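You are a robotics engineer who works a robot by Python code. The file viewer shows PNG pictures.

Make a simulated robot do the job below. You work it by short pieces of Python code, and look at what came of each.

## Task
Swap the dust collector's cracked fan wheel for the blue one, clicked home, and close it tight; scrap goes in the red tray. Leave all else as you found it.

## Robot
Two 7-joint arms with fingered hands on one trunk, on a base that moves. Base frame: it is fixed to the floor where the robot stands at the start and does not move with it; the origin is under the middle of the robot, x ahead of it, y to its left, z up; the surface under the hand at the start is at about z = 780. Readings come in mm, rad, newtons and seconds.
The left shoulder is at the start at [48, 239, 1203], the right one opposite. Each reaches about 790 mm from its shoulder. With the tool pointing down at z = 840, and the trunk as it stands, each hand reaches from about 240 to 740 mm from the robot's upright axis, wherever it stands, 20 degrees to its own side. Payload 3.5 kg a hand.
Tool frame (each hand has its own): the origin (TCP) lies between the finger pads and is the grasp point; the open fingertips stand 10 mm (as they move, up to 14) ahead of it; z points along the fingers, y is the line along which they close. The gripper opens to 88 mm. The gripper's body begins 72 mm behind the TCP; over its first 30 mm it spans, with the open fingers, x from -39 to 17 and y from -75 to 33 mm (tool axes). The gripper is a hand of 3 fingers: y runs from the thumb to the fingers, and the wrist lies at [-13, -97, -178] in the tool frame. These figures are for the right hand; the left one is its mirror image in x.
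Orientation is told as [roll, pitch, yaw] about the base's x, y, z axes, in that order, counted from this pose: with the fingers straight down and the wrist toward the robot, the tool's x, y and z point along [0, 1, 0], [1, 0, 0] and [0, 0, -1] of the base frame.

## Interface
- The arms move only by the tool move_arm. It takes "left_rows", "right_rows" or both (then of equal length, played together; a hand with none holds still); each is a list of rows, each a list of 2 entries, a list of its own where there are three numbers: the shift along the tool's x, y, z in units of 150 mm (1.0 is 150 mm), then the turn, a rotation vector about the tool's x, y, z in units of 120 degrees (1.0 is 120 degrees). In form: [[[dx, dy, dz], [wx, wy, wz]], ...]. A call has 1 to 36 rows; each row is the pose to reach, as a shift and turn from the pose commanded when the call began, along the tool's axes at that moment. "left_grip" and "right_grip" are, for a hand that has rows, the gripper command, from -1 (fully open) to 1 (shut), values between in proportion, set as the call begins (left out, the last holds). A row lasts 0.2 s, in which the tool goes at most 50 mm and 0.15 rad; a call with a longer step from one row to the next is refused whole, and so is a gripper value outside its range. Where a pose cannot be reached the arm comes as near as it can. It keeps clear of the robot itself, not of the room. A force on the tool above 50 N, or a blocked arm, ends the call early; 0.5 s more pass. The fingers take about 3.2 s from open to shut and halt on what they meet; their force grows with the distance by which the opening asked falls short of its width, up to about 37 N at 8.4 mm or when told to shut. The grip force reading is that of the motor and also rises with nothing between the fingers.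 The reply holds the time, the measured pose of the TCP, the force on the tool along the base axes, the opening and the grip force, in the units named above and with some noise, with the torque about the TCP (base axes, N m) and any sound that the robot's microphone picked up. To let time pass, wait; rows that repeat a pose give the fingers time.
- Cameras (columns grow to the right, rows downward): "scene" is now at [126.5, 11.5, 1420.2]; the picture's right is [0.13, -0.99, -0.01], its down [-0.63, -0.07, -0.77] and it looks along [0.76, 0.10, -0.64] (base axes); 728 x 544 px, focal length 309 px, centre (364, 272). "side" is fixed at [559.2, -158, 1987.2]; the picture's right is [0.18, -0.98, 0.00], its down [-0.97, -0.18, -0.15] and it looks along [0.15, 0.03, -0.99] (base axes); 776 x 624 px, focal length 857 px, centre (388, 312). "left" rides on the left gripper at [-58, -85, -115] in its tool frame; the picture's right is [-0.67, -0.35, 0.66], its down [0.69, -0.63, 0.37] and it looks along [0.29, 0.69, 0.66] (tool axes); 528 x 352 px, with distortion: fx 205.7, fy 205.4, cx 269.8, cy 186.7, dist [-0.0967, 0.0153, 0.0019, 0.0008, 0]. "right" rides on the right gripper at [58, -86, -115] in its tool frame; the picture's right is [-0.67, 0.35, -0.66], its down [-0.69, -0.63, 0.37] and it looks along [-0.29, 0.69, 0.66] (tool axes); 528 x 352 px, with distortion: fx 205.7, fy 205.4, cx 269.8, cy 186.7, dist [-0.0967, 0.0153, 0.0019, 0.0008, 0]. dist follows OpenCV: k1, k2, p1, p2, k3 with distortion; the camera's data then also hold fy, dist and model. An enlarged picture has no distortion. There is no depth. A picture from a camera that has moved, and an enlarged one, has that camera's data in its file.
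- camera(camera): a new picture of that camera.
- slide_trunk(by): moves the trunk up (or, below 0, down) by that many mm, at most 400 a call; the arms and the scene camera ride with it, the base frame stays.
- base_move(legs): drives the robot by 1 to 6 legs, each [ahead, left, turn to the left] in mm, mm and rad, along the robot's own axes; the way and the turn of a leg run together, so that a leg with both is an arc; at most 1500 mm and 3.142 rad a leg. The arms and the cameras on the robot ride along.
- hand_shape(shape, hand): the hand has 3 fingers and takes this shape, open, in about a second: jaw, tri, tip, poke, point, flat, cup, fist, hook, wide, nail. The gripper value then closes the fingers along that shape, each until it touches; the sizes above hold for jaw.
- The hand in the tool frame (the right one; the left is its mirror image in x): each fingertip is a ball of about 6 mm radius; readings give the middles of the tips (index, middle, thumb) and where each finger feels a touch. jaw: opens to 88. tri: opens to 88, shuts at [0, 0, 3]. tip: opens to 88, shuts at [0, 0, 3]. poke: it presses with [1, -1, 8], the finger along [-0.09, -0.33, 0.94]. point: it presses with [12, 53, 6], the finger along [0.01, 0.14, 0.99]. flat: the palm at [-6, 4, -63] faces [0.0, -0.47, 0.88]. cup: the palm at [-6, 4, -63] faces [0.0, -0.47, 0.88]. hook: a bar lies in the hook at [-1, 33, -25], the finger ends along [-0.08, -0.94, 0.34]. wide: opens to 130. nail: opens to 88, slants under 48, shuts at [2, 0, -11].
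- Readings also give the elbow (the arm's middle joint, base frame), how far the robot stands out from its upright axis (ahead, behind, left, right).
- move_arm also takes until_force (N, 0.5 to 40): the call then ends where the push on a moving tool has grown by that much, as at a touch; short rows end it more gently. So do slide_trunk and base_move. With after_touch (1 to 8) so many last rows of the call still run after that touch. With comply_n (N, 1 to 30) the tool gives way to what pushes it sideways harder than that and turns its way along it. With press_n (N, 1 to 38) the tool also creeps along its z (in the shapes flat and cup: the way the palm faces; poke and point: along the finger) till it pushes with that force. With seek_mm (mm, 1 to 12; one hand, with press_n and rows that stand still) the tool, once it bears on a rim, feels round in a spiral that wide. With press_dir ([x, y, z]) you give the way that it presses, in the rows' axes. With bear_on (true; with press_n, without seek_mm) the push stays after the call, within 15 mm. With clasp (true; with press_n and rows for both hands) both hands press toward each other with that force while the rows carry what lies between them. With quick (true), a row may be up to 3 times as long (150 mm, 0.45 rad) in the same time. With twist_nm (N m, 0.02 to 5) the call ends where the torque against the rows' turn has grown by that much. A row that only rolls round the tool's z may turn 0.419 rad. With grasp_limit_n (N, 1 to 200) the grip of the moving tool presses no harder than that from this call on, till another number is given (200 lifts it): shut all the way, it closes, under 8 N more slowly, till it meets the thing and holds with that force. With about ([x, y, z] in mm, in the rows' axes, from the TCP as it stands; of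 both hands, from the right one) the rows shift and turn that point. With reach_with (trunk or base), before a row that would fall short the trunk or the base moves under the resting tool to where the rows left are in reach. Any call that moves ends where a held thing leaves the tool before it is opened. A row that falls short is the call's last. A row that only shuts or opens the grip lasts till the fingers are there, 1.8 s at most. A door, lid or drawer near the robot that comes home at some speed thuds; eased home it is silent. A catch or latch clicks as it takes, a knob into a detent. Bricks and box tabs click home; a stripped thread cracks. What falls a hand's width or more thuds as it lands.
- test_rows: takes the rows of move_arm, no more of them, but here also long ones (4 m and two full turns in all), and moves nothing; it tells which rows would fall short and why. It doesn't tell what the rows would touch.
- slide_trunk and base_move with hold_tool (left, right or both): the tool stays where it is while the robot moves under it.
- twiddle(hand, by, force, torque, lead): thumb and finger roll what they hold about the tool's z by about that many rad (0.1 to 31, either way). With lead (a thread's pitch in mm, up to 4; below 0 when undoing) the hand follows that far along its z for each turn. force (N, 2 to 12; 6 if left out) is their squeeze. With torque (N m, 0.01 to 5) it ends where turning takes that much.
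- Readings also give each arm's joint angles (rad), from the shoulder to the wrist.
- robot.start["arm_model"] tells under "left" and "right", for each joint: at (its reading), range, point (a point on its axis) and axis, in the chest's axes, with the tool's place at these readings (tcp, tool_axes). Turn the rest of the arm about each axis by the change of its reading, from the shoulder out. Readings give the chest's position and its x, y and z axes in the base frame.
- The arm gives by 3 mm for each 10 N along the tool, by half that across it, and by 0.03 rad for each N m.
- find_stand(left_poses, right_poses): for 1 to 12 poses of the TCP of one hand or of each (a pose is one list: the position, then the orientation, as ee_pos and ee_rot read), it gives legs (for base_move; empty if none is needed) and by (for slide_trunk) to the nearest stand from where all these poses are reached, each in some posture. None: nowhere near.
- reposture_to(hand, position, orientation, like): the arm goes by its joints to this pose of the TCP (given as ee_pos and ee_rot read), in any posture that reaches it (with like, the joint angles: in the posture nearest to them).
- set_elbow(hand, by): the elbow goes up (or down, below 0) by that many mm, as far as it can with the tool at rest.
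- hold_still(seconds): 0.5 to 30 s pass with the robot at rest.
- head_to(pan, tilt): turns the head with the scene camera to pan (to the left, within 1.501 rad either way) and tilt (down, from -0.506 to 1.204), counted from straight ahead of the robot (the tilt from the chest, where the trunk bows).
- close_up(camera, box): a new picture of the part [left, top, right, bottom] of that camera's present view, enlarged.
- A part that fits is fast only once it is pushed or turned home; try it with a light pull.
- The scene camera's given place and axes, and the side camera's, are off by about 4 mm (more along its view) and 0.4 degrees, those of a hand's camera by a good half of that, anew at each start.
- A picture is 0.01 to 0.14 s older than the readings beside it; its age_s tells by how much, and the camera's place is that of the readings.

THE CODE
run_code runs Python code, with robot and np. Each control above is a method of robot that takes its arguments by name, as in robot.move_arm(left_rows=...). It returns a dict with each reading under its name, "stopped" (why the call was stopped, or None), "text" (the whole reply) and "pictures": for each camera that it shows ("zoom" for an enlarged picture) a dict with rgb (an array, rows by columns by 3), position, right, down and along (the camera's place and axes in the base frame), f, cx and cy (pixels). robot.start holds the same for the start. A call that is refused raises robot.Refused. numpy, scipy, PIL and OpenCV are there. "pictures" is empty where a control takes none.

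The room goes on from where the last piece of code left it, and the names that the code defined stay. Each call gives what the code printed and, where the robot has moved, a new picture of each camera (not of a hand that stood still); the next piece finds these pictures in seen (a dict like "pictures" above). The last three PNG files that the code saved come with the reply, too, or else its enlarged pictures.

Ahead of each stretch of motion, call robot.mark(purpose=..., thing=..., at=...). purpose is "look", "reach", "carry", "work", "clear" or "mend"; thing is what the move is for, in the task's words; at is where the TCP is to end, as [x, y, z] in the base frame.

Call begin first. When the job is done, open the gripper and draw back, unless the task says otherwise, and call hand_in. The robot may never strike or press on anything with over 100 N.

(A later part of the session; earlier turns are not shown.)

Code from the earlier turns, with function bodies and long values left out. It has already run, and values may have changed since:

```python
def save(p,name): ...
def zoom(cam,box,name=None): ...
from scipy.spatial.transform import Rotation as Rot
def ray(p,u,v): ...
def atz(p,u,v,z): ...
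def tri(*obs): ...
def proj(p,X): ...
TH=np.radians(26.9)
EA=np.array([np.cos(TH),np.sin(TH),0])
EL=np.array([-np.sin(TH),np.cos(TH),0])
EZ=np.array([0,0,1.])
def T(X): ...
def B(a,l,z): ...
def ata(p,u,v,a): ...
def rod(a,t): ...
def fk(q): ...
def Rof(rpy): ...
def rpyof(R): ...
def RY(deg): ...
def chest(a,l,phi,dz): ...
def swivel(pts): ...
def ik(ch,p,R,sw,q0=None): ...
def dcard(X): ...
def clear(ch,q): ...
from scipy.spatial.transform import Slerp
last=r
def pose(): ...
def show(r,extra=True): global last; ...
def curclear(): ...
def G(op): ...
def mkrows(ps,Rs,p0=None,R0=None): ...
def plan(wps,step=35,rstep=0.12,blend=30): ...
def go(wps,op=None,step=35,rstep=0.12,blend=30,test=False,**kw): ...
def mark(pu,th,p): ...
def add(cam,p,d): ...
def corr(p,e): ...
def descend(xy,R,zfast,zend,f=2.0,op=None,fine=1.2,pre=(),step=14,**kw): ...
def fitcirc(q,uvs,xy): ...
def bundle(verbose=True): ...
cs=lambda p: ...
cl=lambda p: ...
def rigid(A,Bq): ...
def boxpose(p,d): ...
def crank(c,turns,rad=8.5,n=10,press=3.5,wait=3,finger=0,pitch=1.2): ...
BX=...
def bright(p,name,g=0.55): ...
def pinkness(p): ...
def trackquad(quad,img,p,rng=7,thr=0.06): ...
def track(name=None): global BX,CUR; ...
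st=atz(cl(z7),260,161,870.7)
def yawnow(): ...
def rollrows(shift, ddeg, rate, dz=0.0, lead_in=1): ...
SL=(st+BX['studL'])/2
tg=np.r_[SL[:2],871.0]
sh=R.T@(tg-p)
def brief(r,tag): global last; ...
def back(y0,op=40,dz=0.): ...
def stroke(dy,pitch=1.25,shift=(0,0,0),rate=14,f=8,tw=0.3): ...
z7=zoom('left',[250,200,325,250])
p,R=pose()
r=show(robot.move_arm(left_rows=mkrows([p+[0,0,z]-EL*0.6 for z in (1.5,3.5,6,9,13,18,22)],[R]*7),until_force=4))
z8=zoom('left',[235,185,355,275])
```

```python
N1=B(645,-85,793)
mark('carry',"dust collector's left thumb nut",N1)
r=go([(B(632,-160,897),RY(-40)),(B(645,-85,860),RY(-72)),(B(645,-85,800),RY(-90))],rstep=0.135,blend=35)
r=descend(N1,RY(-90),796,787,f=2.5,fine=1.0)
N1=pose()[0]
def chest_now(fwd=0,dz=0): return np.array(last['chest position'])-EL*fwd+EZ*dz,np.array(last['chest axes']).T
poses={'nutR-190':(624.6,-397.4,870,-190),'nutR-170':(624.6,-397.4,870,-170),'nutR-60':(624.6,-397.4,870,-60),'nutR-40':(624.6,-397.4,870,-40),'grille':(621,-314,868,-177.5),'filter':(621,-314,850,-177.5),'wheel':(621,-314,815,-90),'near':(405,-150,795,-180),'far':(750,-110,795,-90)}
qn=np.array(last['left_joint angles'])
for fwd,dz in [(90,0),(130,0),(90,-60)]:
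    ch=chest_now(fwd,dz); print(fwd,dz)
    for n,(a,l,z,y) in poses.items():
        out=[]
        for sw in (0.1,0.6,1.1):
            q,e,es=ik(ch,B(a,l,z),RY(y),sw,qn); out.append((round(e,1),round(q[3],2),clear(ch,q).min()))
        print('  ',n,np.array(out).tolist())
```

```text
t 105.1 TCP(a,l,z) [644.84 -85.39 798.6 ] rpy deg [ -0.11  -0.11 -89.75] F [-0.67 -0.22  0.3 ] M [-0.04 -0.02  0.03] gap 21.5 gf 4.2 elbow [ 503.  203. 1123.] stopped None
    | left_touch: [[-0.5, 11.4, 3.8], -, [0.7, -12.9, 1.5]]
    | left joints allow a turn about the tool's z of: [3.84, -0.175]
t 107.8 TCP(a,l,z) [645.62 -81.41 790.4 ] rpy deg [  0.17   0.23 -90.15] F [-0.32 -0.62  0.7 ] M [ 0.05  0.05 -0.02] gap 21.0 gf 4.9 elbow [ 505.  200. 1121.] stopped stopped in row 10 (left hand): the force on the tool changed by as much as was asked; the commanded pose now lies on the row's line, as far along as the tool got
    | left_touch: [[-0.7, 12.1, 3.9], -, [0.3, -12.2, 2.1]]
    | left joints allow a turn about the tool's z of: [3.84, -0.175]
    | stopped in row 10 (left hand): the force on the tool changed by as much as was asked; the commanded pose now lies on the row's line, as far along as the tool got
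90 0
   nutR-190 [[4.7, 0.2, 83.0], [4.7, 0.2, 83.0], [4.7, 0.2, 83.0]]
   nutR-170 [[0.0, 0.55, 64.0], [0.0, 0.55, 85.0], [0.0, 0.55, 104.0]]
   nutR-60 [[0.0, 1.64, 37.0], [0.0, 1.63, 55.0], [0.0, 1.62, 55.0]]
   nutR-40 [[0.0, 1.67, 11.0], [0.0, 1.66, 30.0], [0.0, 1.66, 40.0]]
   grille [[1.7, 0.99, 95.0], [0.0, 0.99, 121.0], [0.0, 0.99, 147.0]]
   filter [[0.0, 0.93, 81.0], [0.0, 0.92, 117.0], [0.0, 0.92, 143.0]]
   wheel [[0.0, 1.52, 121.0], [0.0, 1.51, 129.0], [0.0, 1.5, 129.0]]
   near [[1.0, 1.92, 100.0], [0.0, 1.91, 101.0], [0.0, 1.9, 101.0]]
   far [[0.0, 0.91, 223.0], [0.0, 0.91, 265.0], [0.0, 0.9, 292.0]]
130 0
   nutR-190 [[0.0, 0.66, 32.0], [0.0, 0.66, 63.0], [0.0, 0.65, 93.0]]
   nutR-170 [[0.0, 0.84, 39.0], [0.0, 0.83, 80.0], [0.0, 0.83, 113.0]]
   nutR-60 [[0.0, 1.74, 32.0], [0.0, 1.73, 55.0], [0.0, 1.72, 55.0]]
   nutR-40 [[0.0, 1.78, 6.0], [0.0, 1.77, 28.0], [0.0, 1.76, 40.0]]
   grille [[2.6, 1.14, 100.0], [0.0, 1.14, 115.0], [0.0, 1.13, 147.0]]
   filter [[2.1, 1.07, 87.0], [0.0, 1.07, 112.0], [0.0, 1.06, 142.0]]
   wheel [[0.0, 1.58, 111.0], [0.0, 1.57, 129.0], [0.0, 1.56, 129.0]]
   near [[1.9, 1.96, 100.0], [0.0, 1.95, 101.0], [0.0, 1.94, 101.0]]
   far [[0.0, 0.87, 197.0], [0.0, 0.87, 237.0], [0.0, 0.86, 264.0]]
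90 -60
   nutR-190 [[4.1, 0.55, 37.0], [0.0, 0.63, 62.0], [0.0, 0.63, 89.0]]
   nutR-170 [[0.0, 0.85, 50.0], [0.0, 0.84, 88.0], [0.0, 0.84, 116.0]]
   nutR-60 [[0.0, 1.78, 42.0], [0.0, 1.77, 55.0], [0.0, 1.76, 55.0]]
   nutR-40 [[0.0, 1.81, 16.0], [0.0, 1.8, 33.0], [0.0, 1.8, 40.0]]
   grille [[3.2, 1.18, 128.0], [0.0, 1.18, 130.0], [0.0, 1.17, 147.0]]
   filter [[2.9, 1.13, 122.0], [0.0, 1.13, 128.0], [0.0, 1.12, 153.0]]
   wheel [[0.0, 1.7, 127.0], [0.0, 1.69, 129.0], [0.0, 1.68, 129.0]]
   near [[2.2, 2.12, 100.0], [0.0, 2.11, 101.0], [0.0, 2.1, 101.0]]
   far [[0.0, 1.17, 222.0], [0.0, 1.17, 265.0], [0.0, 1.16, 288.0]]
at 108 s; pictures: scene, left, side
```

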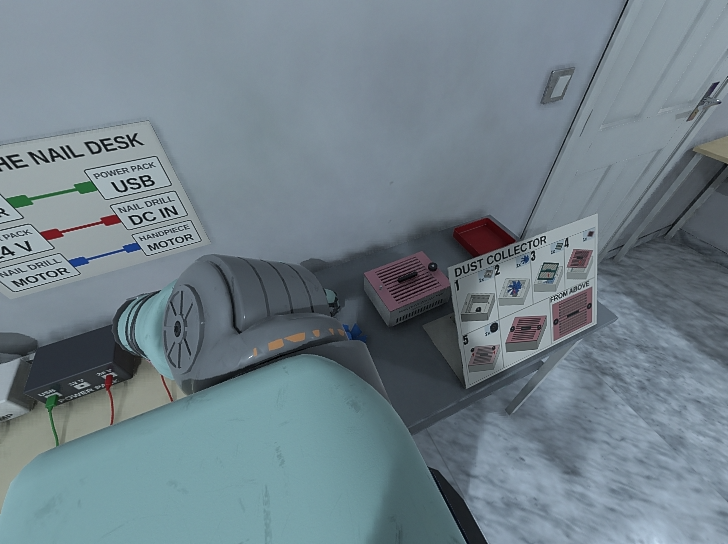

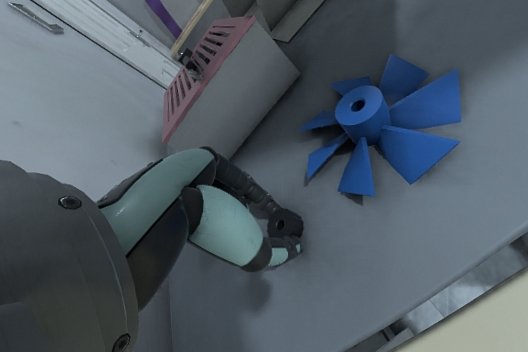

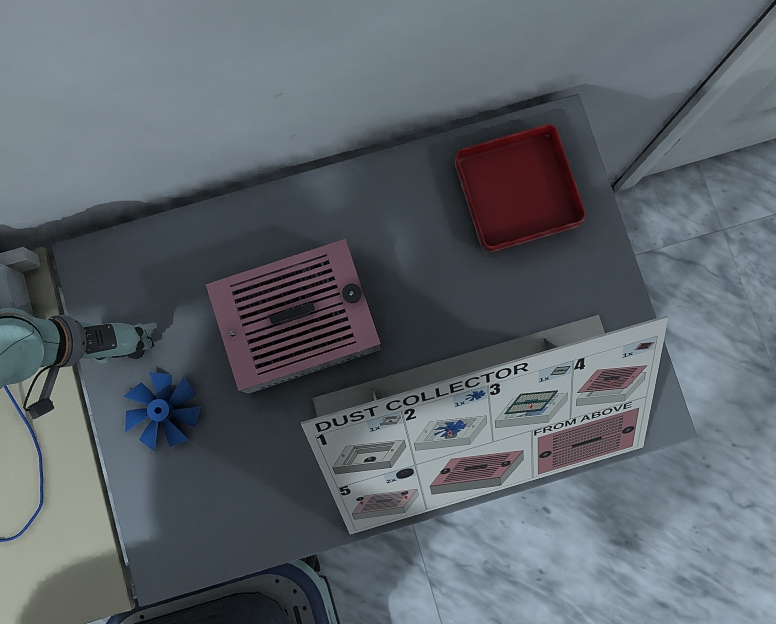

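```python
CMD=[pose()[0],RY(-90)]
def mv(rows,verbose=True,tag='',**kw):
    global last
    r=robot.move_arm(left_rows=rows,**kw); p0,R0=CMD; s,w=rows[-1]
    p1=p0+R0@np.array(s)*150; R1=R0@Rot.from_rotvec(np.array(w)*np.radians(120)).as_matrix(); last=r; pm,Rm=pose()
    if r['stopped'] or 'press_n' in kw or 'comply_n' in kw:
        P=np.array([p0]+[p0+R0@np.array(s)*150 for s,w in rows]); D=np.concatenate([np.linspace(P[i],P[i+1],30) for i in range(len(rows))])
        p1=D[np.argmin(np.linalg.norm(D-pm,axis=1))].copy()
        if 'press_n' in kw: p1[2]=pm[2]
        if 'comply_n' in kw or 'seek_mm' in kw or np.linalg.norm(p1-pm)>4: p1=pm
        d=Rot.from_matrix(R1.T@Rm).as_rotvec()
        if np.linalg.norm(d[:2])>0.02: R1=Rm
        elif abs(d[2])>0.015: R1=R1@rod(EZ,d[2])
    CMD[:]=[p1,R1]
    if verbose: show(r); print('    measured-commanded',T(pm-p1))
    else: brief(r,tag)
    return r
def mkrows(ps,Rs):
    p0,R0=CMD
    return [[(R0.T@(p-p0)/150).tolist(),(Rot.from_matrix(R0.T@R).as_rotvec()/np.radians(120)).tolist()] for p,R in zip(ps,Rs)]
def plan(wps,step=35,rstep=0.12,blend=30):
    p0,R0=CMD; P=[p0]+[np.array(w[0],float) for w in wps]; Rs=[R0]
    for w in wps: Rs.append(w[1] if w[1] is not None else Rs[-1])
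    seg=[max(np.linalg.norm(P[i+1]-P[i])/(wps[i][2] if len(wps[i])>2 else step),Rot.from_matrix(Rs[i].T@Rs[i+1]).magnitude()/rstep,1e-3) for i in range(len(wps))]
    s=np.r_[0,np.cumsum(seg)]; P=np.array(P); sl=Slerp(s,Rot.from_matrix(np.array(Rs)))
    n=max(int(np.ceil(s[-1]+(1.5 if s[-1]>1 else 0))),1)
    w=np.minimum(1,np.minimum(np.arange(n)+1,n-np.arange(n))/2.2); u=np.cumsum(w)/w.sum()*s[-1]
    ps=[];rs=[]
    for x in u:
        x=min(x,s[-1]); b=min(blend/step,x,s[-1]-x); xs=np.clip(np.linspace(x-b,x+b,9),0,s[-1])
        ps.append(np.array([np.interp(xs,s,P[:,k]).mean() for k in range(3)])); rs.append(sl(xs).mean().as_matrix())
    return ps,rs
def go(wps,op=None,step=35,rstep=0.135,blend=30,test=False,wait=0,**kw):
    ps,rs=plan(wps,step,rstep,blend); rows=[[[0,0,0],[0,0,0]]]*wait+mkrows(ps,rs)
    if test: print(len(rows),robot.test_rows(left_rows=rows)['text']); return
    if op is not None: kw['left_grip']=G(op)
    return mv(rows,**kw)
def descend(xy,R,zfast,zend,f=2.5,op=None,fine=1.2,pre=(),step=14,**kw):
    ps,rs=plan(list(pre)+[(np.r_[xy[:2],zfast],R)],step=step,blend=5); z=zfast
    while z>zend+1e-6:
        z=max(z-fine,zend); ps.append(np.r_[xy[:2],z]); rs.append(R)
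    if op is not None: kw['left_grip']=G(op)
    return mv(mkrows(ps,rs),until_force=f,**kw)
def back(y0,op=40,dz=0.):
    return mv(rollrows([0,0,0],y0-yawnow(),23,dz=dz,lead_in=1),False,'back',left_grip=G(op))
def stroke(dy,pitch=1.25,shift=(0,0,0),rate=14,f=8,tw=0.3,op=18):
    return mv(rollrows(shift,dy,rate,dz=pitch*dy/360,lead_in=1 if not np.any(shift) else 4),False,'turn',left_grip=G(op),grasp_limit_n=f,twist_nm=tw)
def drive(legs,**kw):
    r=show(robot.base_move(legs=legs,**kw)); CMD[:]=pose(); x,y,h=r['robot x, y, heading']; print('    base',T([x,y,0]),np.degrees(h-TH).round(2)); return r
zh=zoom('left',[290,40,480,205],'a.png')
mark('clear',"dust collector's left thumb nut",B(645,-90,905))
r=go([(N1+[0,0,20],None,15),(B(640,-100,905),RY(-110))],op=42,wait=1)
sr=BX['studR']
mark('reach',"dust collector's right thumb nut",np.r_[sr[:2],869])
drive([[115,0,0]])
wp=[(np.r_[sr[:2],905]+EL*15,RY(-170)),(np.r_[sr[:2],888],RY(-182))]
go(wp,test=True)
r=go(wp); print(curclear(),r['left_joint angles']); track('c.png')
z9=zoom('left',[250,185,350,275]); bright(z9,'b.png')
```

```text
t 110.7 TCP(a,l,z) [ 637.5  -101.85  904.8 ] rpy deg [   0.23    0.17 -110.32] F [0.19 1.25 0.2 ] M [-0.02  0.02  0.01] gap 43.5 gf 0.0 elbow [ 540.  207. 1189.] stopped None
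    | left joints allow a turn about the tool's z of: [3.491, -0.524]
    measured-commanded [-2.5  -1.85 -0.2 ]
t 112.6 TCP(a,l,z) [ 638.22 -215.8   904.3 ] rpy deg [   0.29    0.29 -110.15] F [-0.58 -0.49 -0.1 ] M [-0.    0.01  0.03] gap 43.5 gf 0.0 elbow [ 538.   98. 1192.] stopped None
    base [ 66.11 -67.07   0.  ] -89.47
11 every row is in reach
left fingertips at the last pose, as now bent (base frame): [[713.0, -83.0, 886.0], [744.0, -77.0, 929.0], [763.0, -60.0, 887.0]]
t 115.1 TCP(a,l,z) [ 625.43 -399.04  888.4 ] rpy deg [  0.11  -0.06 178.23] F [ 0.13 -0.63 -0.4 ] M [0.   0.01 0.01] gap 43.5 gf 0.1 elbow [ 559. -190. 1152.] stopped None
    | left joints allow a turn about the tool's z of: [2.269, -1.571]
    measured-commanded [ 0.86 -1.66  0.4 ]
[123. 118. 143. 219.] [0.372, 1.038, -0.183, 0.724, 2.358, -2.101, -1.47]
  box: studL [ 616.43 -230.37] studR [ 623.52 -396.68] yaw 2.44 n 47
at 115 s; pictures: scene, right, left, side, a.png, c.png, b.png
```

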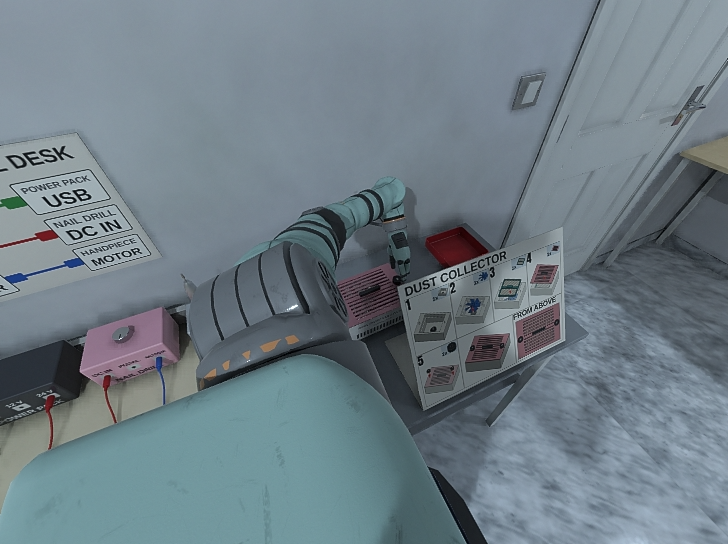

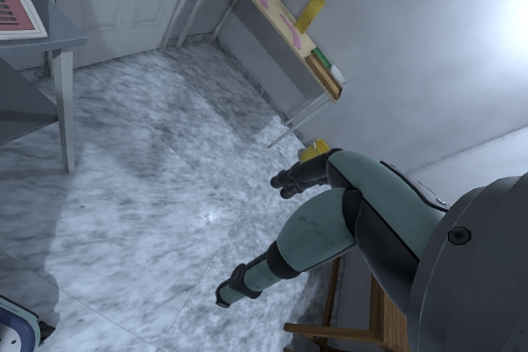

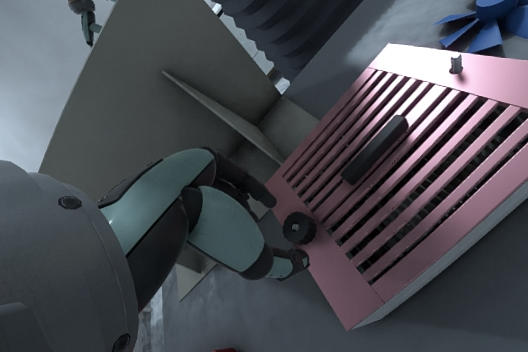

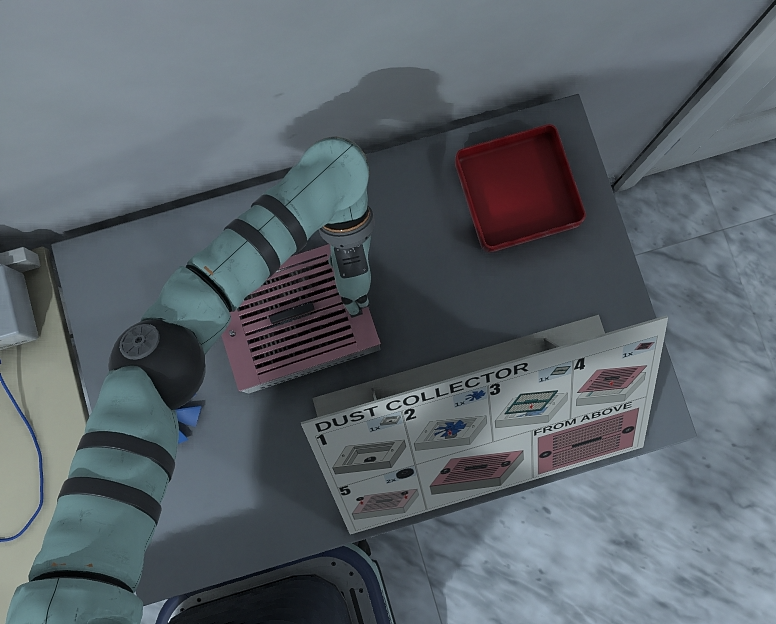

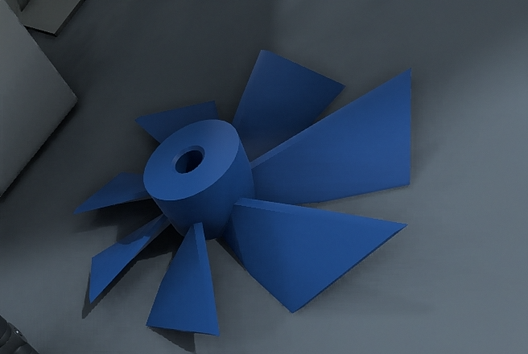

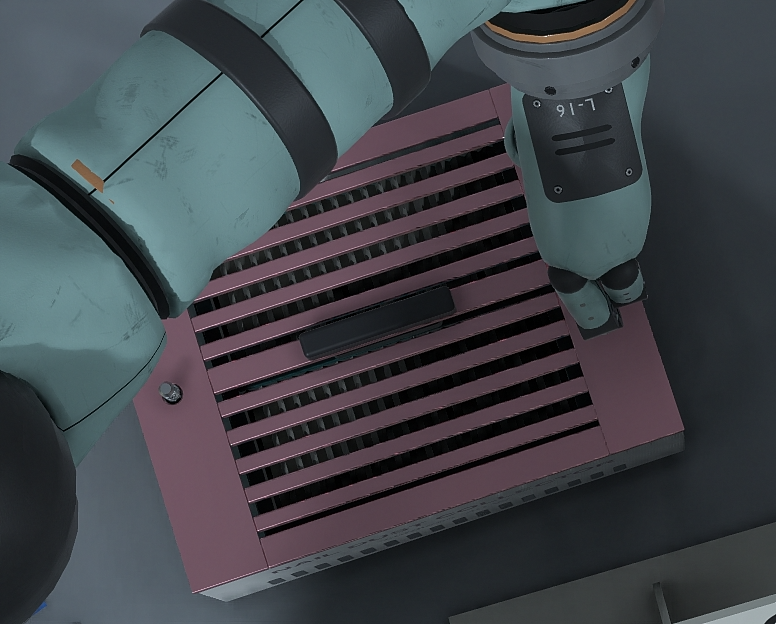

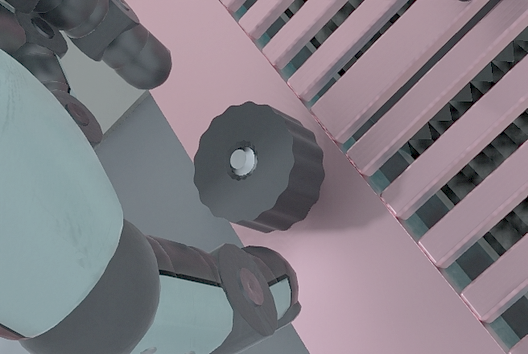

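```python
st=atz(cl(z9),239.5,159.5,870.7); print('stud by hand cam',T(st))
SR=(st+B(624.6,-397.4,870.7))/2
tg=np.r_[SR[:2],869.0]
r=go([(tg,RY(-182))],step=8,op=38)
for dy in (110,135): print(robot.test_rows(left_rows=rollrows([0,0,0],dy,12))['text'])
qn=np.array(last['left_joint angles']); ch=chest_now(); print('swivel',swivel(fk(qn)[2]))
for y in (-150,-120,-90,-70,-50):
    for sw in (0.6,1.0,1.4):
        q,e,es=ik(ch,tg,RY(y),sw,qn); print(y,sw,q,round(e,1),clear(ch,q))
```

```text
stud by hand cam [ 623.48 -395.92  870.7 ]
t 116.1 TCP(a,l,z) [ 625.   -396.81  869.5 ] rpy deg [  0.23   0.   178.34] F [ 0.54 -0.27 -0.1 ] M [-0.01 -0.03 -0.01] gap 37.8 gf 0.0 elbow [ 547. -198. 1143.] stopped None
    | left joints allow a turn about the tool's z of: [2.269, -1.571]
    measured-commanded [ 0.96 -0.14  0.5 ]
every row is in reach
left fingertips at the last pose, as now bent (base frame): [[755.0, -90.0, 866.0], [740.0, -63.0, 910.0], [718.0, -53.0, 868.0]]
every row is in reach
left fingertips at the last pose, as now bent (base frame): [[761.0, -80.0, 866.0], [737.0, -62.0, 910.0], [712.0, -62.0, 868.0]]
swivel 1.1772301329593673
-150 0.6 [ 0.18  0.75  0.5   0.98  1.86 -2.02 -1.05] 0.0 [113.  98. 151. 179.]
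-150 1.0 [ 0.11  0.92  0.17  0.97  2.08 -1.75 -1.14] 0.0 [146. 124. 151. 179.]
-150 1.4 [ 0.11  1.11 -0.19  0.98  2.34 -1.51 -1.27] 0.0 [172. 143. 151. 179.]
-120 0.6 [-0.    0.64  0.57  1.29  1.64 -1.66 -0.7 ] 0.0 [155. 109. 147. 130.]
-120 1.0 [-0.1   0.86  0.29  1.28  1.82 -1.35 -0.74] 0.0 [190. 132. 147. 130.]
-120 1.4 [-0.14  1.09 -0.01  1.28  2.04 -1.06 -0.85] 0.0 [214. 146. 147. 130.]
-90 0.6 [-0.11  0.54  0.57  1.54  1.26 -1.36 -0.21] 0.0 [186.  94. 118.  85.]
-90 1.0 [-0.23  0.79  0.31  1.53  1.35 -1.07 -0.12] 0.0 [216. 109. 118.  85.]
-90 1.4 [-0.28  1.05  0.04  1.53  1.43 -0.76 -0.05] 0.0 [237. 116. 118.  85.]
-70 0.6 [-0.15  0.49  0.51  1.65  0.95 -1.28  0.24] 0.0 [197.  71.  84.  63.]
-70 1.0 [-0.26  0.76  0.27  1.65  0.99 -1.06  0.45] 0.0 [222.  81.  84.  63.]
-70 1.4 [-0.3   1.05  0.01  1.64  0.97 -0.82  0.69] 0.0 [239.  85.  84.  63.]
-50 0.6 [-0.15  0.48  0.43  1.72  0.67 -1.34  0.75] 0.0 [196.  43.  53.  50.]
-50 1.0 [-0.24  0.76  0.19  1.71  0.72 -1.21  1.03] 0.0 [217.  51.  53.  50.]
-50 1.4 [-0.26  1.06 -0.07  1.71  0.73 -1.05  1.33] 0.0 [232.  55.  53.  50.]
at 116 s; pictures: scene, left, side
```

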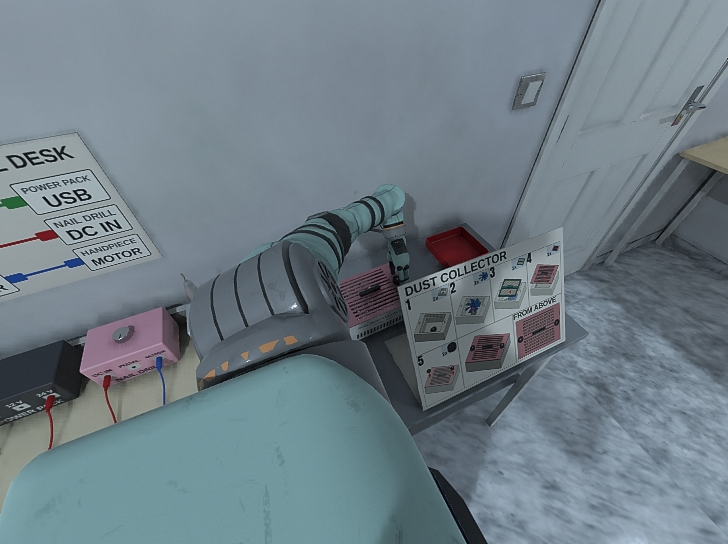

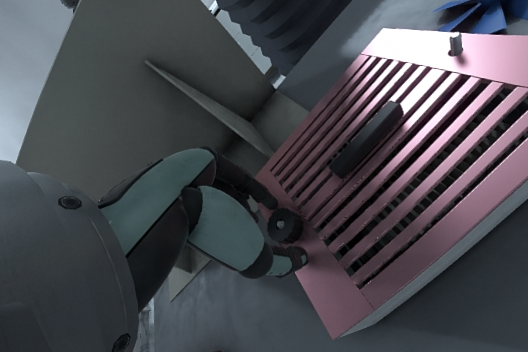

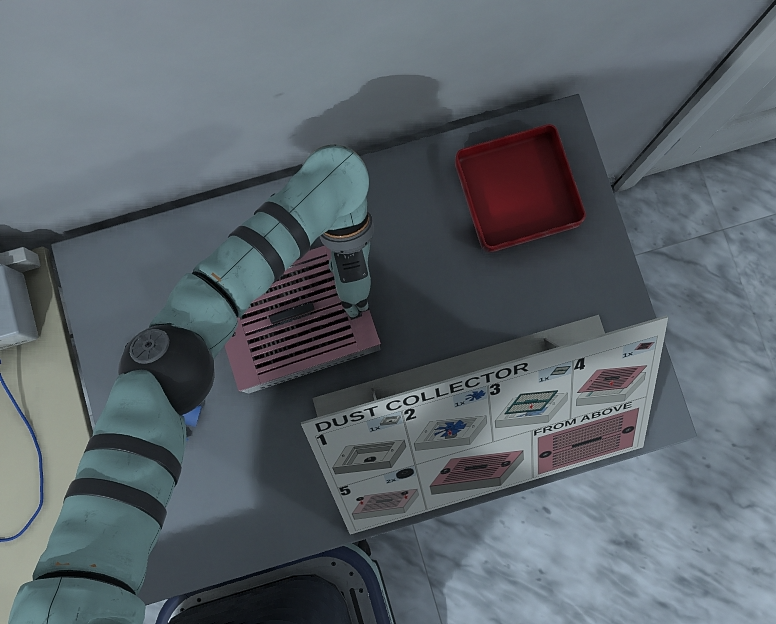

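```python
mark('work',"dust collector's right thumb nut",tg+[0,0,4])
r=stroke(18,rate=4,f=16,tw=0.5,op=12); print(r['left_fingertips'],r['left_gripper_force'],r.get('left_touch')); track()
if not r['stopped']:
    r=mv(rollrows([0,0,0],114,10,dz=0.4,lead_in=0),False,'turn',twist_nm=0.5); print(r['left_fingertips'],r['left_gripper_force'],T(r['left_elbow'])); track('b.png')
z9=zoom('left',[250,200,325,250]); bright(z9,'a.png')
```

```text
turn t 118.5 [ 625.  -396.5  869.6] yaw -164 F [-3.8 -0.3  0. ] Mz -0.01 gap 22.0 twist 0.1 mid [-0.2  0.1  2.2] clr 125.0  
[[-0.3, 15.7, 2.5], [6.6, -1.8, -49.2], [-0.2, -15.5, 1.8]] 16.1 [[1.4, 13.1, 2.3], None, [-1.5, -11.0, 2.9]]
  box: studL [ 616.46 -230.37] studR [ 623.5  -396.68] yaw 2.42 n 53
turn t 121.5 [ 625.1 -397.1  870.9] yaw -50 F [-3.6 -1.4 -1.7] Mz -0.02 gap 21.5 twist -1.6 mid [-0.3 -1.7  1.8] clr 50.0  
[[0.5, 13.6, 2.1], [6.6, -1.8, -49.2], [-1.1, -17.0, 1.6]] 15.9 [ 537.06  -31.94 1097.3 ]
  box: studL [ 616.54 -230.9 ] studR [ 624.63 -397.16] yaw 2.78 n 67
at 121 s; pictures: scene, left, side, b.png, a.png
```

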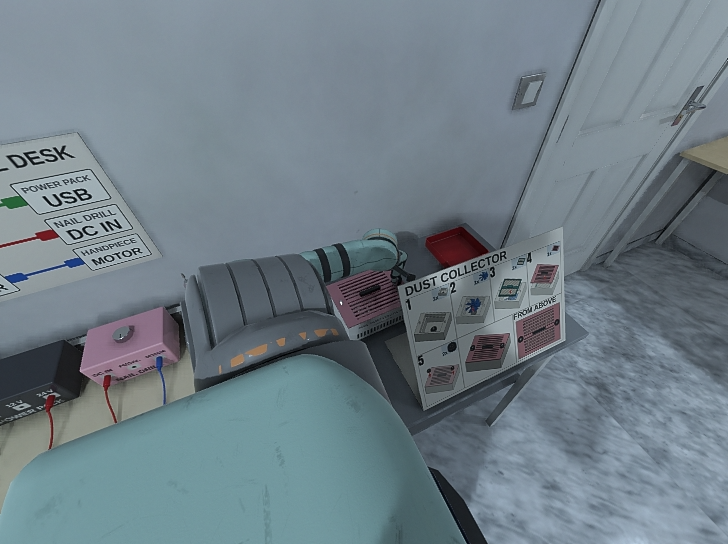

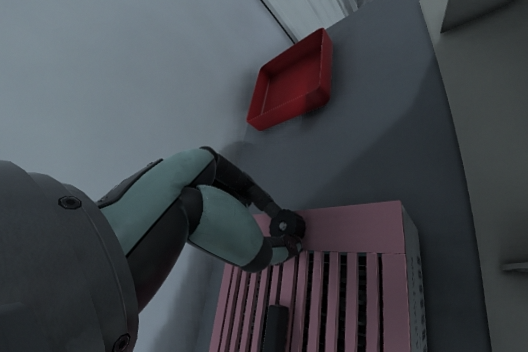

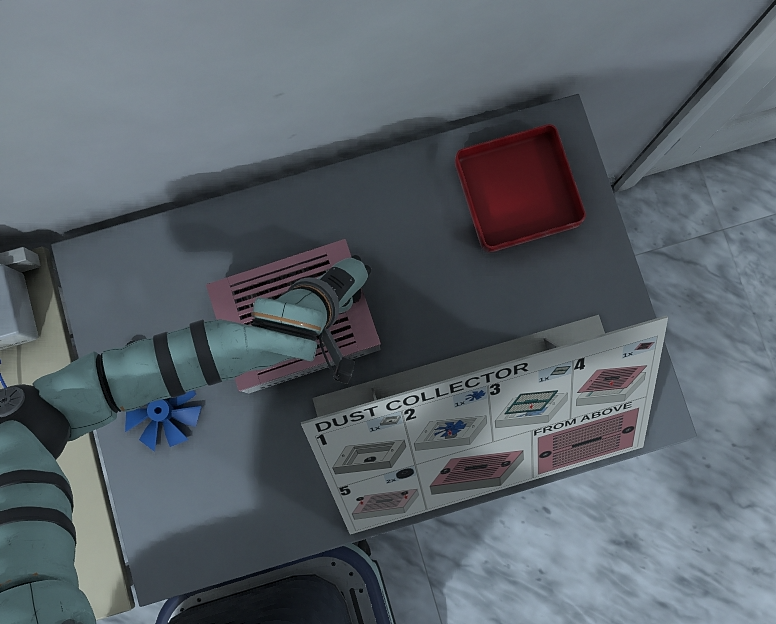

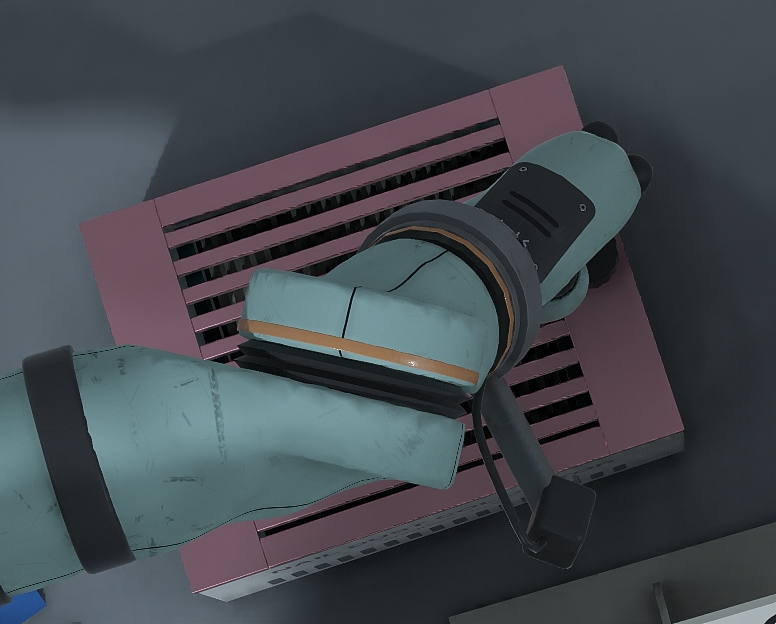

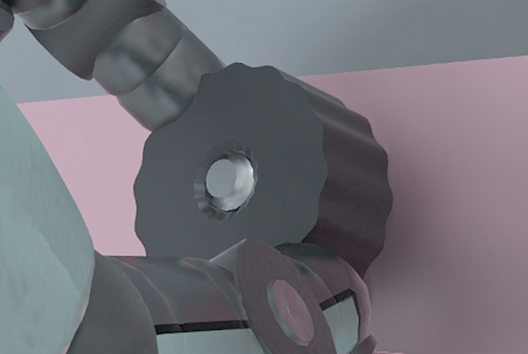

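```python
SR=SR-EA*0.8
def back(y0,op=40,to=None):
    sh=np.zeros(3) if to is None else CMD[1].T@(to-CMD[0])
    rows=rollrows(sh,y0-yawnow(),23,lead_in=0)
    return mv([[[0,0,0],[0,0,0]]]+rows,False,'back',left_grip=G(op)) if to is None else mv([[[0,0,0],[0,0,0]],[(sh/150).tolist(),[0,0,0]]]+rows,False,'back',left_grip=G(op))
ok=True
for i in range(7):
    r=back(-184,op=38,to=np.r_[SR[:2],CMD[0][2]] if i==0 else None)
    if r['stopped']: ok=False;break
    r=stroke(137,rate=13); track()
    if r['stopped'] or curclear().min()<20 or np.linalg.norm((BX['studR']-SR)[:2])>3: ok=False;break
if ok:
    p,R=CMD
    mark('carry',"dust collector's right thumb nut",p+[0,0,22])
    r=mv(mkrows([p+[0,0,z] for z in (1,2,3.5,6,9,13,18,22)],[R]*8),until_force=3.5); track()
z9=zoom('left',[235,185,355,275]); bright(z9,'a.png')
```

```text
back t 125.2 [ 624.3 -395.9  870.6] yaw -184 F [ 0.8 -0.9  0.2] Mz 0.0 gap 39.1 twist -0.4 mid [-0.3 -0.7  2.6] clr 106.0  
turn t 129.2 [ 624.2 -395.3  870.8] yaw -47 F [-0.4  0.6 -0.4] Mz 0.01 gap 21.3 twist -1.4 mid [-0.6 -1.2  2.7] clr 48.0  
  box: studL [ 617.04 -230.91] studR [ 624.73 -397.2 ] yaw 2.65 n 66
back t 132.4 [ 625.1 -395.9  871.1] yaw -184 F [1.  0.8 0.1] Mz -0.01 gap 37.5 twist -1.0 mid [ 0.3 -0.9  2.8] clr 107.0  
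turn t 136.3 [ 624.1 -396.   872.1] yaw -47 F [-1.5 -1.5 -0.8] Mz 0.03 gap 21.4 twist 0.0 mid [-0.4 -1.7  2.7] clr 46.0  
  box: studL [ 617.07 -230.87] studR [ 624.74 -397.16] yaw 2.64 n 61
back t 139.6 [ 624.4 -397.8  871. ] yaw -184 F [ 0.5  0.3 -0.4] Mz 0.03 gap 37.9 twist 0.8 mid [ 0.6 -0.4  3.2] clr 108.0  
turn t 143.4 [ 624.8 -396.3  871.9] yaw -47 F [ 1.   3.6 -2.5] Mz -0.02 gap 21.0 twist 0.0 mid [-0.1 -1.3  2.5] clr 45.0  
  box: studL [ 617.05 -230.86] studR [ 624.73 -397.15] yaw 2.65 n 64
back t 146.7 [ 623.3 -397.2  871.4] yaw -184 F [ 0.6 -0.4  0.6] Mz 0.03 gap 37.9 twist -1.3 mid [-0.2 -0.8  2.8] clr 112.0  
turn t 150.8 [ 625.1 -396.5  871.4] yaw -47 F [-0.5  0.3 -0.6] Mz 0.01 gap 20.5 twist 0.6 mid [-0.5 -0.8  3. ] clr 44.0  
  box: studL [ 617.05 -230.87] studR [ 624.73 -397.15] yaw 2.64 n 62
back t 153.9 [ 624.  -397.2  873.1] yaw -184 F [0.2 0.1 0. ] Mz 0.0 gap 37.7 twist -0.3 mid [ 0.4 -0.6  2.8] clr 112.0  
turn t 157.9 [ 623.7 -397.4  874. ] yaw -47 F [ 0.1  1.  -0.5] Mz -0.05 gap 22.5 twist -0.3 mid [ 0.2 -1.   2.8] clr 45.0  
  box: studL [ 617.08 -230.86] studR [ 624.73 -397.14] yaw 2.64 n 62
back t 161.3 [ 624.2 -397.9  873.3] yaw -184 F [-0.1 -0.6  0.2] Mz 0.04 gap 38.8 twist -0.5 mid [-0.4 -0.9  2.4] clr 109.0  
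turn t 165.3 [ 624.8 -396.4  872.5] yaw -47 F [1.8 2.4 0.6] Mz -0.04 gap 20.3 twist 1.3 mid [-0.2  0.1  2.4] clr 44.0  
  box: studL [ 617.08 -230.84] studR [ 624.71 -397.12] yaw 2.63 n 63
back t 168.9 [ 626.2 -397.2  874.1] yaw -184 F [-0.9 -0.1  0.1] Mz -0.03 gap 38.2 twist 0.7 mid [-0.4 -0.2  2.6] clr 111.0  
turn t 172.9 [ 624.6 -396.1  873.7] yaw -48 F [0.6 2.5 0.5] Mz -0.02 gap 21.5 twist 0.1 mid [ 0.2 -1.6  2.1] clr 45.0  
  box: studL [ 617.12 -230.9 ] studR [ 624.69 -397.18] yaw 2.61 n 60
t 174.4 TCP(a,l,z) [ 623.7  -396.71  874.5 ] rpy deg [ -0.06  -0.29 -47.41] F [ 0.24  2.91 -1.8 ] M [ 0.04 -0.   -0.04] gap 20.5 gf 7.8 elbow [ 574.  -47. 1152.] stopped stopped in row 5 (left hand): the force on the tool changed by as much as was asked; the commanded pose now lies on the row's line, as far along as the tool got
    | left_touch: [[-0.1, 10.5, 2.3], -, [-1.5, -13.3, 1.5]]
    | left joints allow a turn about the tool's z of: [0.524, -2.443]
    | stopped in row 5 (left hand): the force on the tool changed by as much as was asked; the commanded pose now lies on the row's line, as far along as the tool got
    measured-commanded [ 0.46 -0.05 -0.02]
  box: studL [ 617.08 -230.87] studR [ 624.74 -397.15] yaw 2.64 n 59
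at 174 s; pictures: scene, left, side, a.png
```

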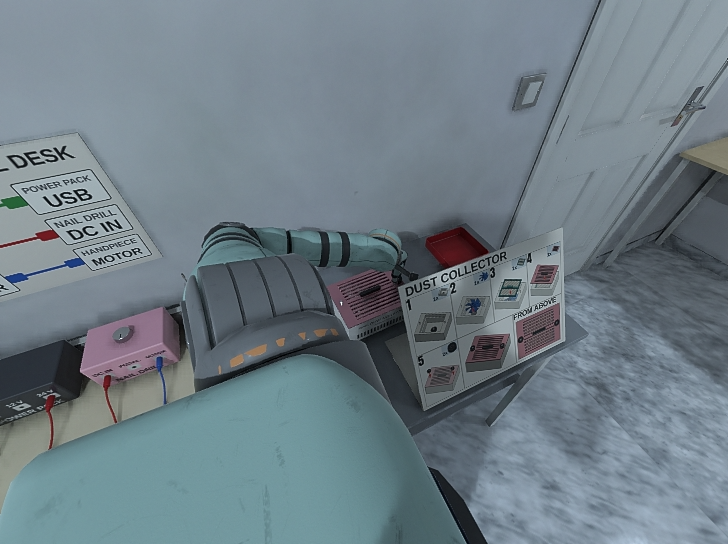

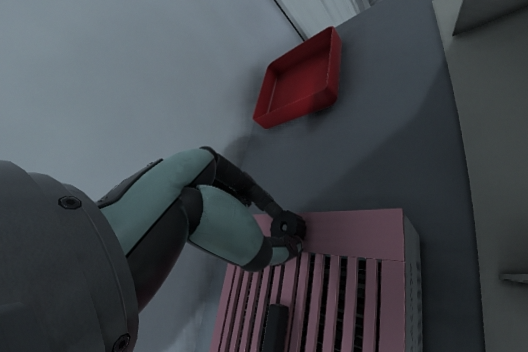

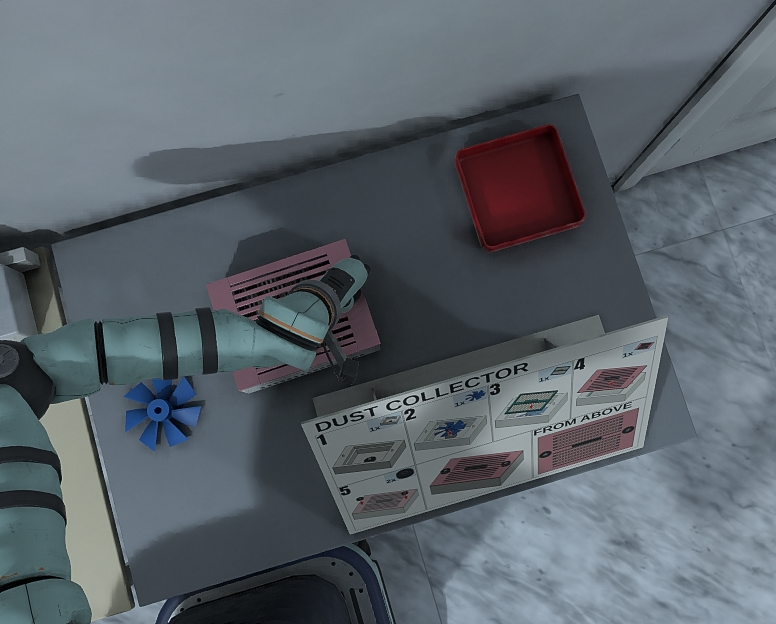

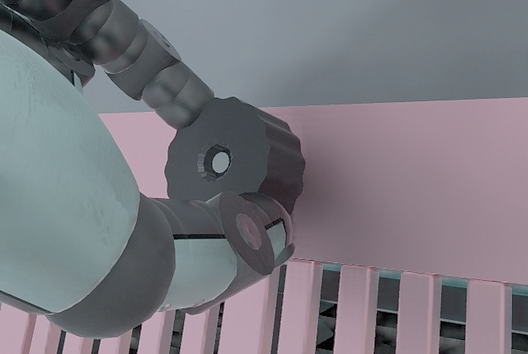

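```python
mark('work',"dust collector's right thumb nut",np.r_[SR[:2],872])
SR=SR-EL*(-0.3)
r=back(-184,op=38,to=np.r_[SR[:2],870.5])
r=stroke(130,rate=13); track()
p,R=CMD
mark('carry',"dust collector's right thumb nut",p+[0,0,24])
r=mv(mkrows([p+[0,0,z] for z in (1,2,3.5,6,9,13,18,24)],[R]*8),until_force=3.5); track()
z9=zoom('left',[235,185,355,275]); bright(z9,'a.png')
```

```text
back t 178.2 [ 624.6 -396.4  874. ] yaw -184 F [-0.   0.1 -0.2] Mz 0.01 gap 38.2 twist 0.8 mid [ 0.4 -0.8  2.6] clr 116.0  
turn t 182.0 [ 624.6 -395.5  873.4] yaw -54 F [-0.5 -0.5 -0.3] Mz -0.02 gap 21.1 twist 0.0 mid [-0.6 -1.7  2.4] clr 48.0  
  box: studL [ 617.16 -230.9 ] studR [ 624.68 -397.19] yaw 2.59 n 54
t 184.0 TCP(a,l,z) [ 624.46 -396.53  897.9 ] rpy deg [ -0.23   0.   -53.71] F [-0.9  -0.67  0.  ] M [-0.01  0.    0.  ] gap 22.7 gf 3.6 elbow [ 595.  -51. 1199.] stopped None
    | left_touch: [[-0.1, 11.8, 2.9], -, [-0.6, -13.4, 2.0]]
    | left joints allow a turn about the tool's z of: [0.524, -2.618]
    measured-commanded [ 1.22 -0.17  2.95]
  box: studL [ 617.18 -230.94] studR [ 624.64 -397.23] yaw 2.57 n 54
at 184 s; pictures: scene, left, side, a.png
```

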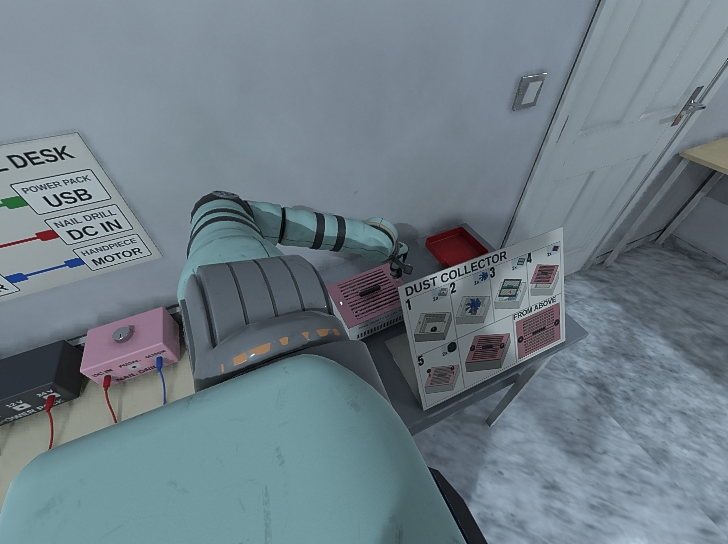

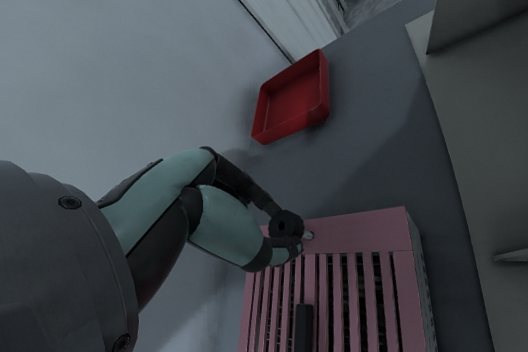

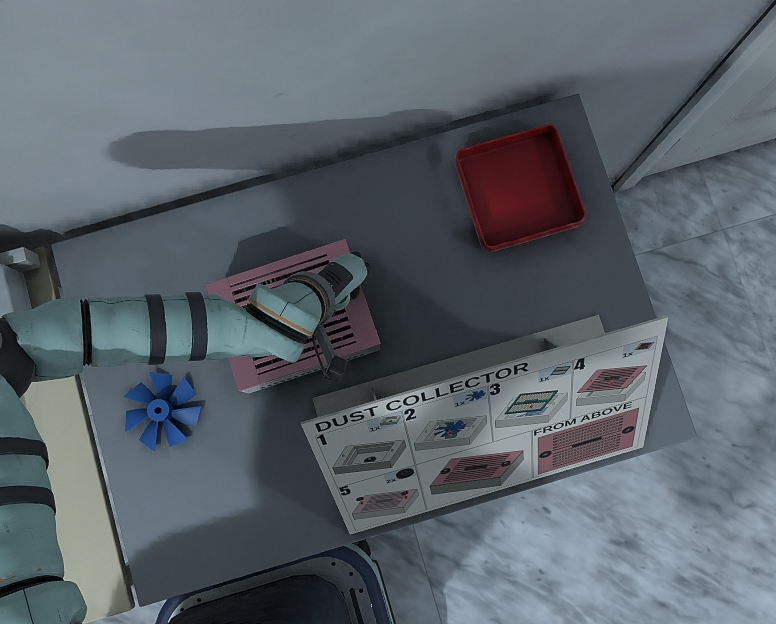

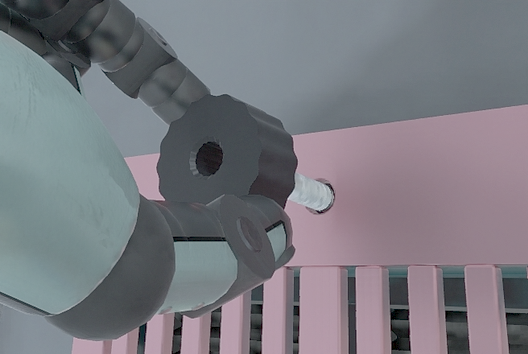

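```python
CMD[0]=CMD[0]+B(0.6,0,2.8)
zg=zoom('left',[230,180,430,352])
N2=B(645,-150,794)
mark('carry',"dust collector's right thumb nut",N2)
r=go([(B(630,-330,903),RY(-62)),(B(643,-165,903),RY(-85)),(B(645,-150,860),RY(-90)),(B(645,-150,803),RY(-90))],blend=35)
r=descend(N2,RY(-90),797,787,f=2.5,fine=1.0)
N2=pose()[0]; print(r['left_joint angles'])
z9=zoom('left',[235,185,355,275]); bright(z9,'a.png'); zg2=track('b.png'); bright(zg,'c.png')
```

```text
t 187.1 TCP(a,l,z) [ 643.12 -149.55  803.3 ] rpy deg [ -0.17  -0.06 -89.75] F [ 0.22 -0.22 -0.2 ] M [ 0.03 -0.04  0.01] gap 20.6 gf 3.9 elbow [ 499.  119. 1152.] stopped None
    | left_touch: [[-0.4, 12.1, 3.5], -, [-0.2, -12.0, 2.0]]
    | left joints allow a turn about the tool's z of: [6.283, -0.175]
    measured-commanded [-1.88  0.45  0.3 ]
t 189.5 TCP(a,l,z) [ 646.97 -149.71  790.9 ] rpy deg [ -0.06  -0.06 -89.75] F [-0.49 -0.31  1.1 ] M [0.03 0.02 0.02] gap 21.2 gf 5.7 elbow [ 497.  116. 1140.] stopped stopped in row 9 (left hand): the force on the tool changed by as much as was asked; the commanded pose now lies on the row's line, as far along as the tool got
    | left_touch: [[-0.8, 12.5, 2.8], -, [-0.3, -11.6, 2.1]]
    | left joints allow a turn about the tool's z of: [6.283, -0.175]
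    | stopped in row 9 (left hand): the force on the tool changed by as much as was asked; the commanded pose now lies on the row's line, as far along as the tool got
    measured-commanded [1.97 0.29 0.  ]
[-0.813, 0.752, 0.307, 1.461, 2.007, -0.66, -1.044]
  box: studL [ 617.33 -230.4 ] studR [ 624.5  -396.71] yaw 2.47 n 72
at 189 s; pictures: scene, left, side, a.png, b.png, c.png
```

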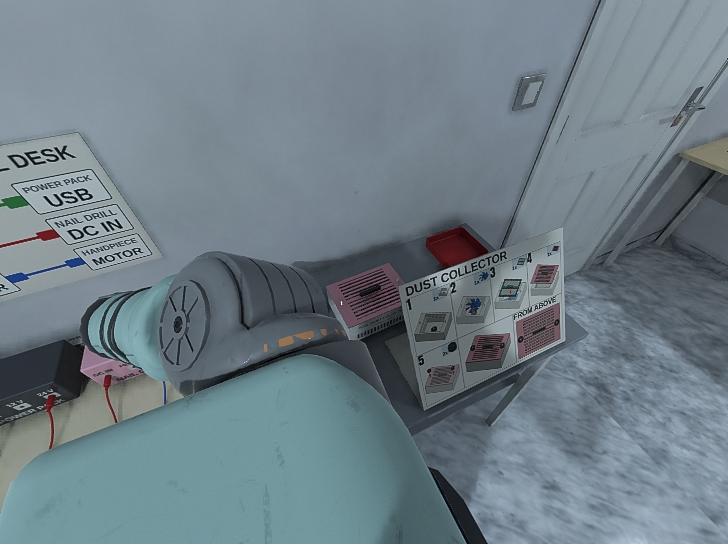

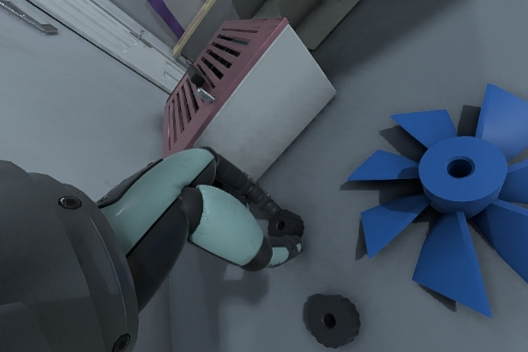

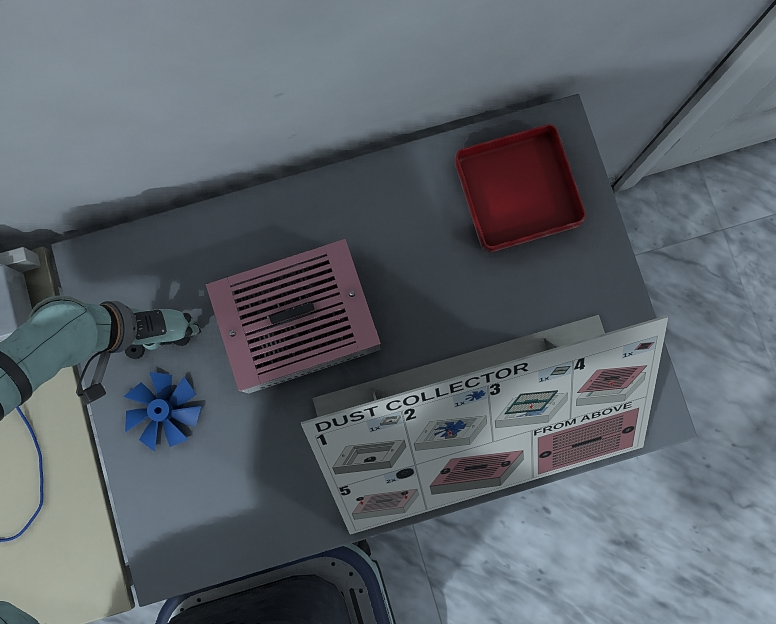

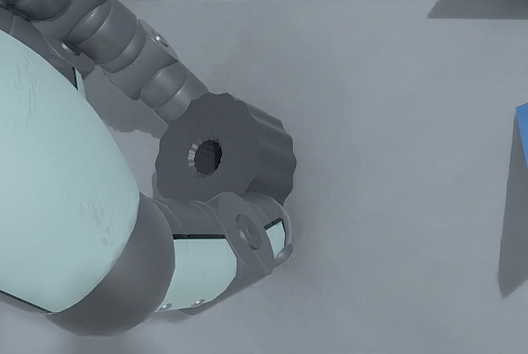

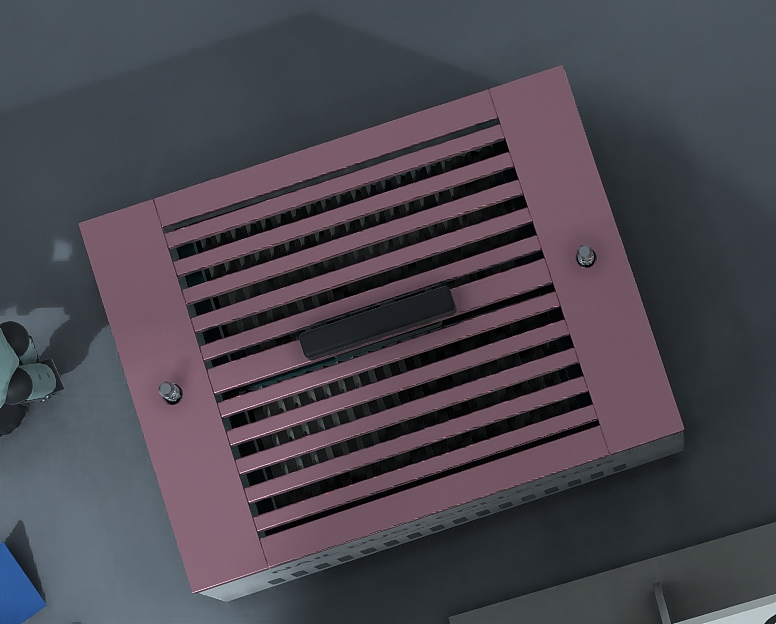

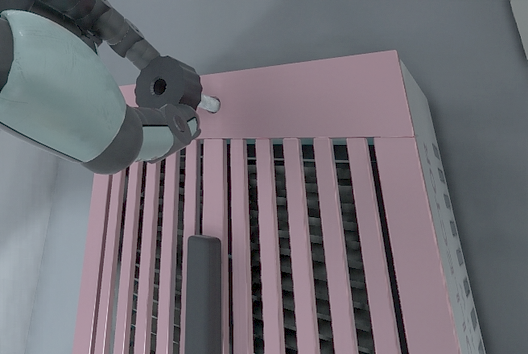

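```python
za1=zoom('left',[165,55,240,110]); bright(za1,'a.png')
za2=zoom('side',[255,290,335,340]); bright(za2,'b.png')
za3=zoom('left',[390,110,528,240]); bright(za3,'c.png')
```

```text
at 189 s; pictures: a.png, b.png, c.png
```

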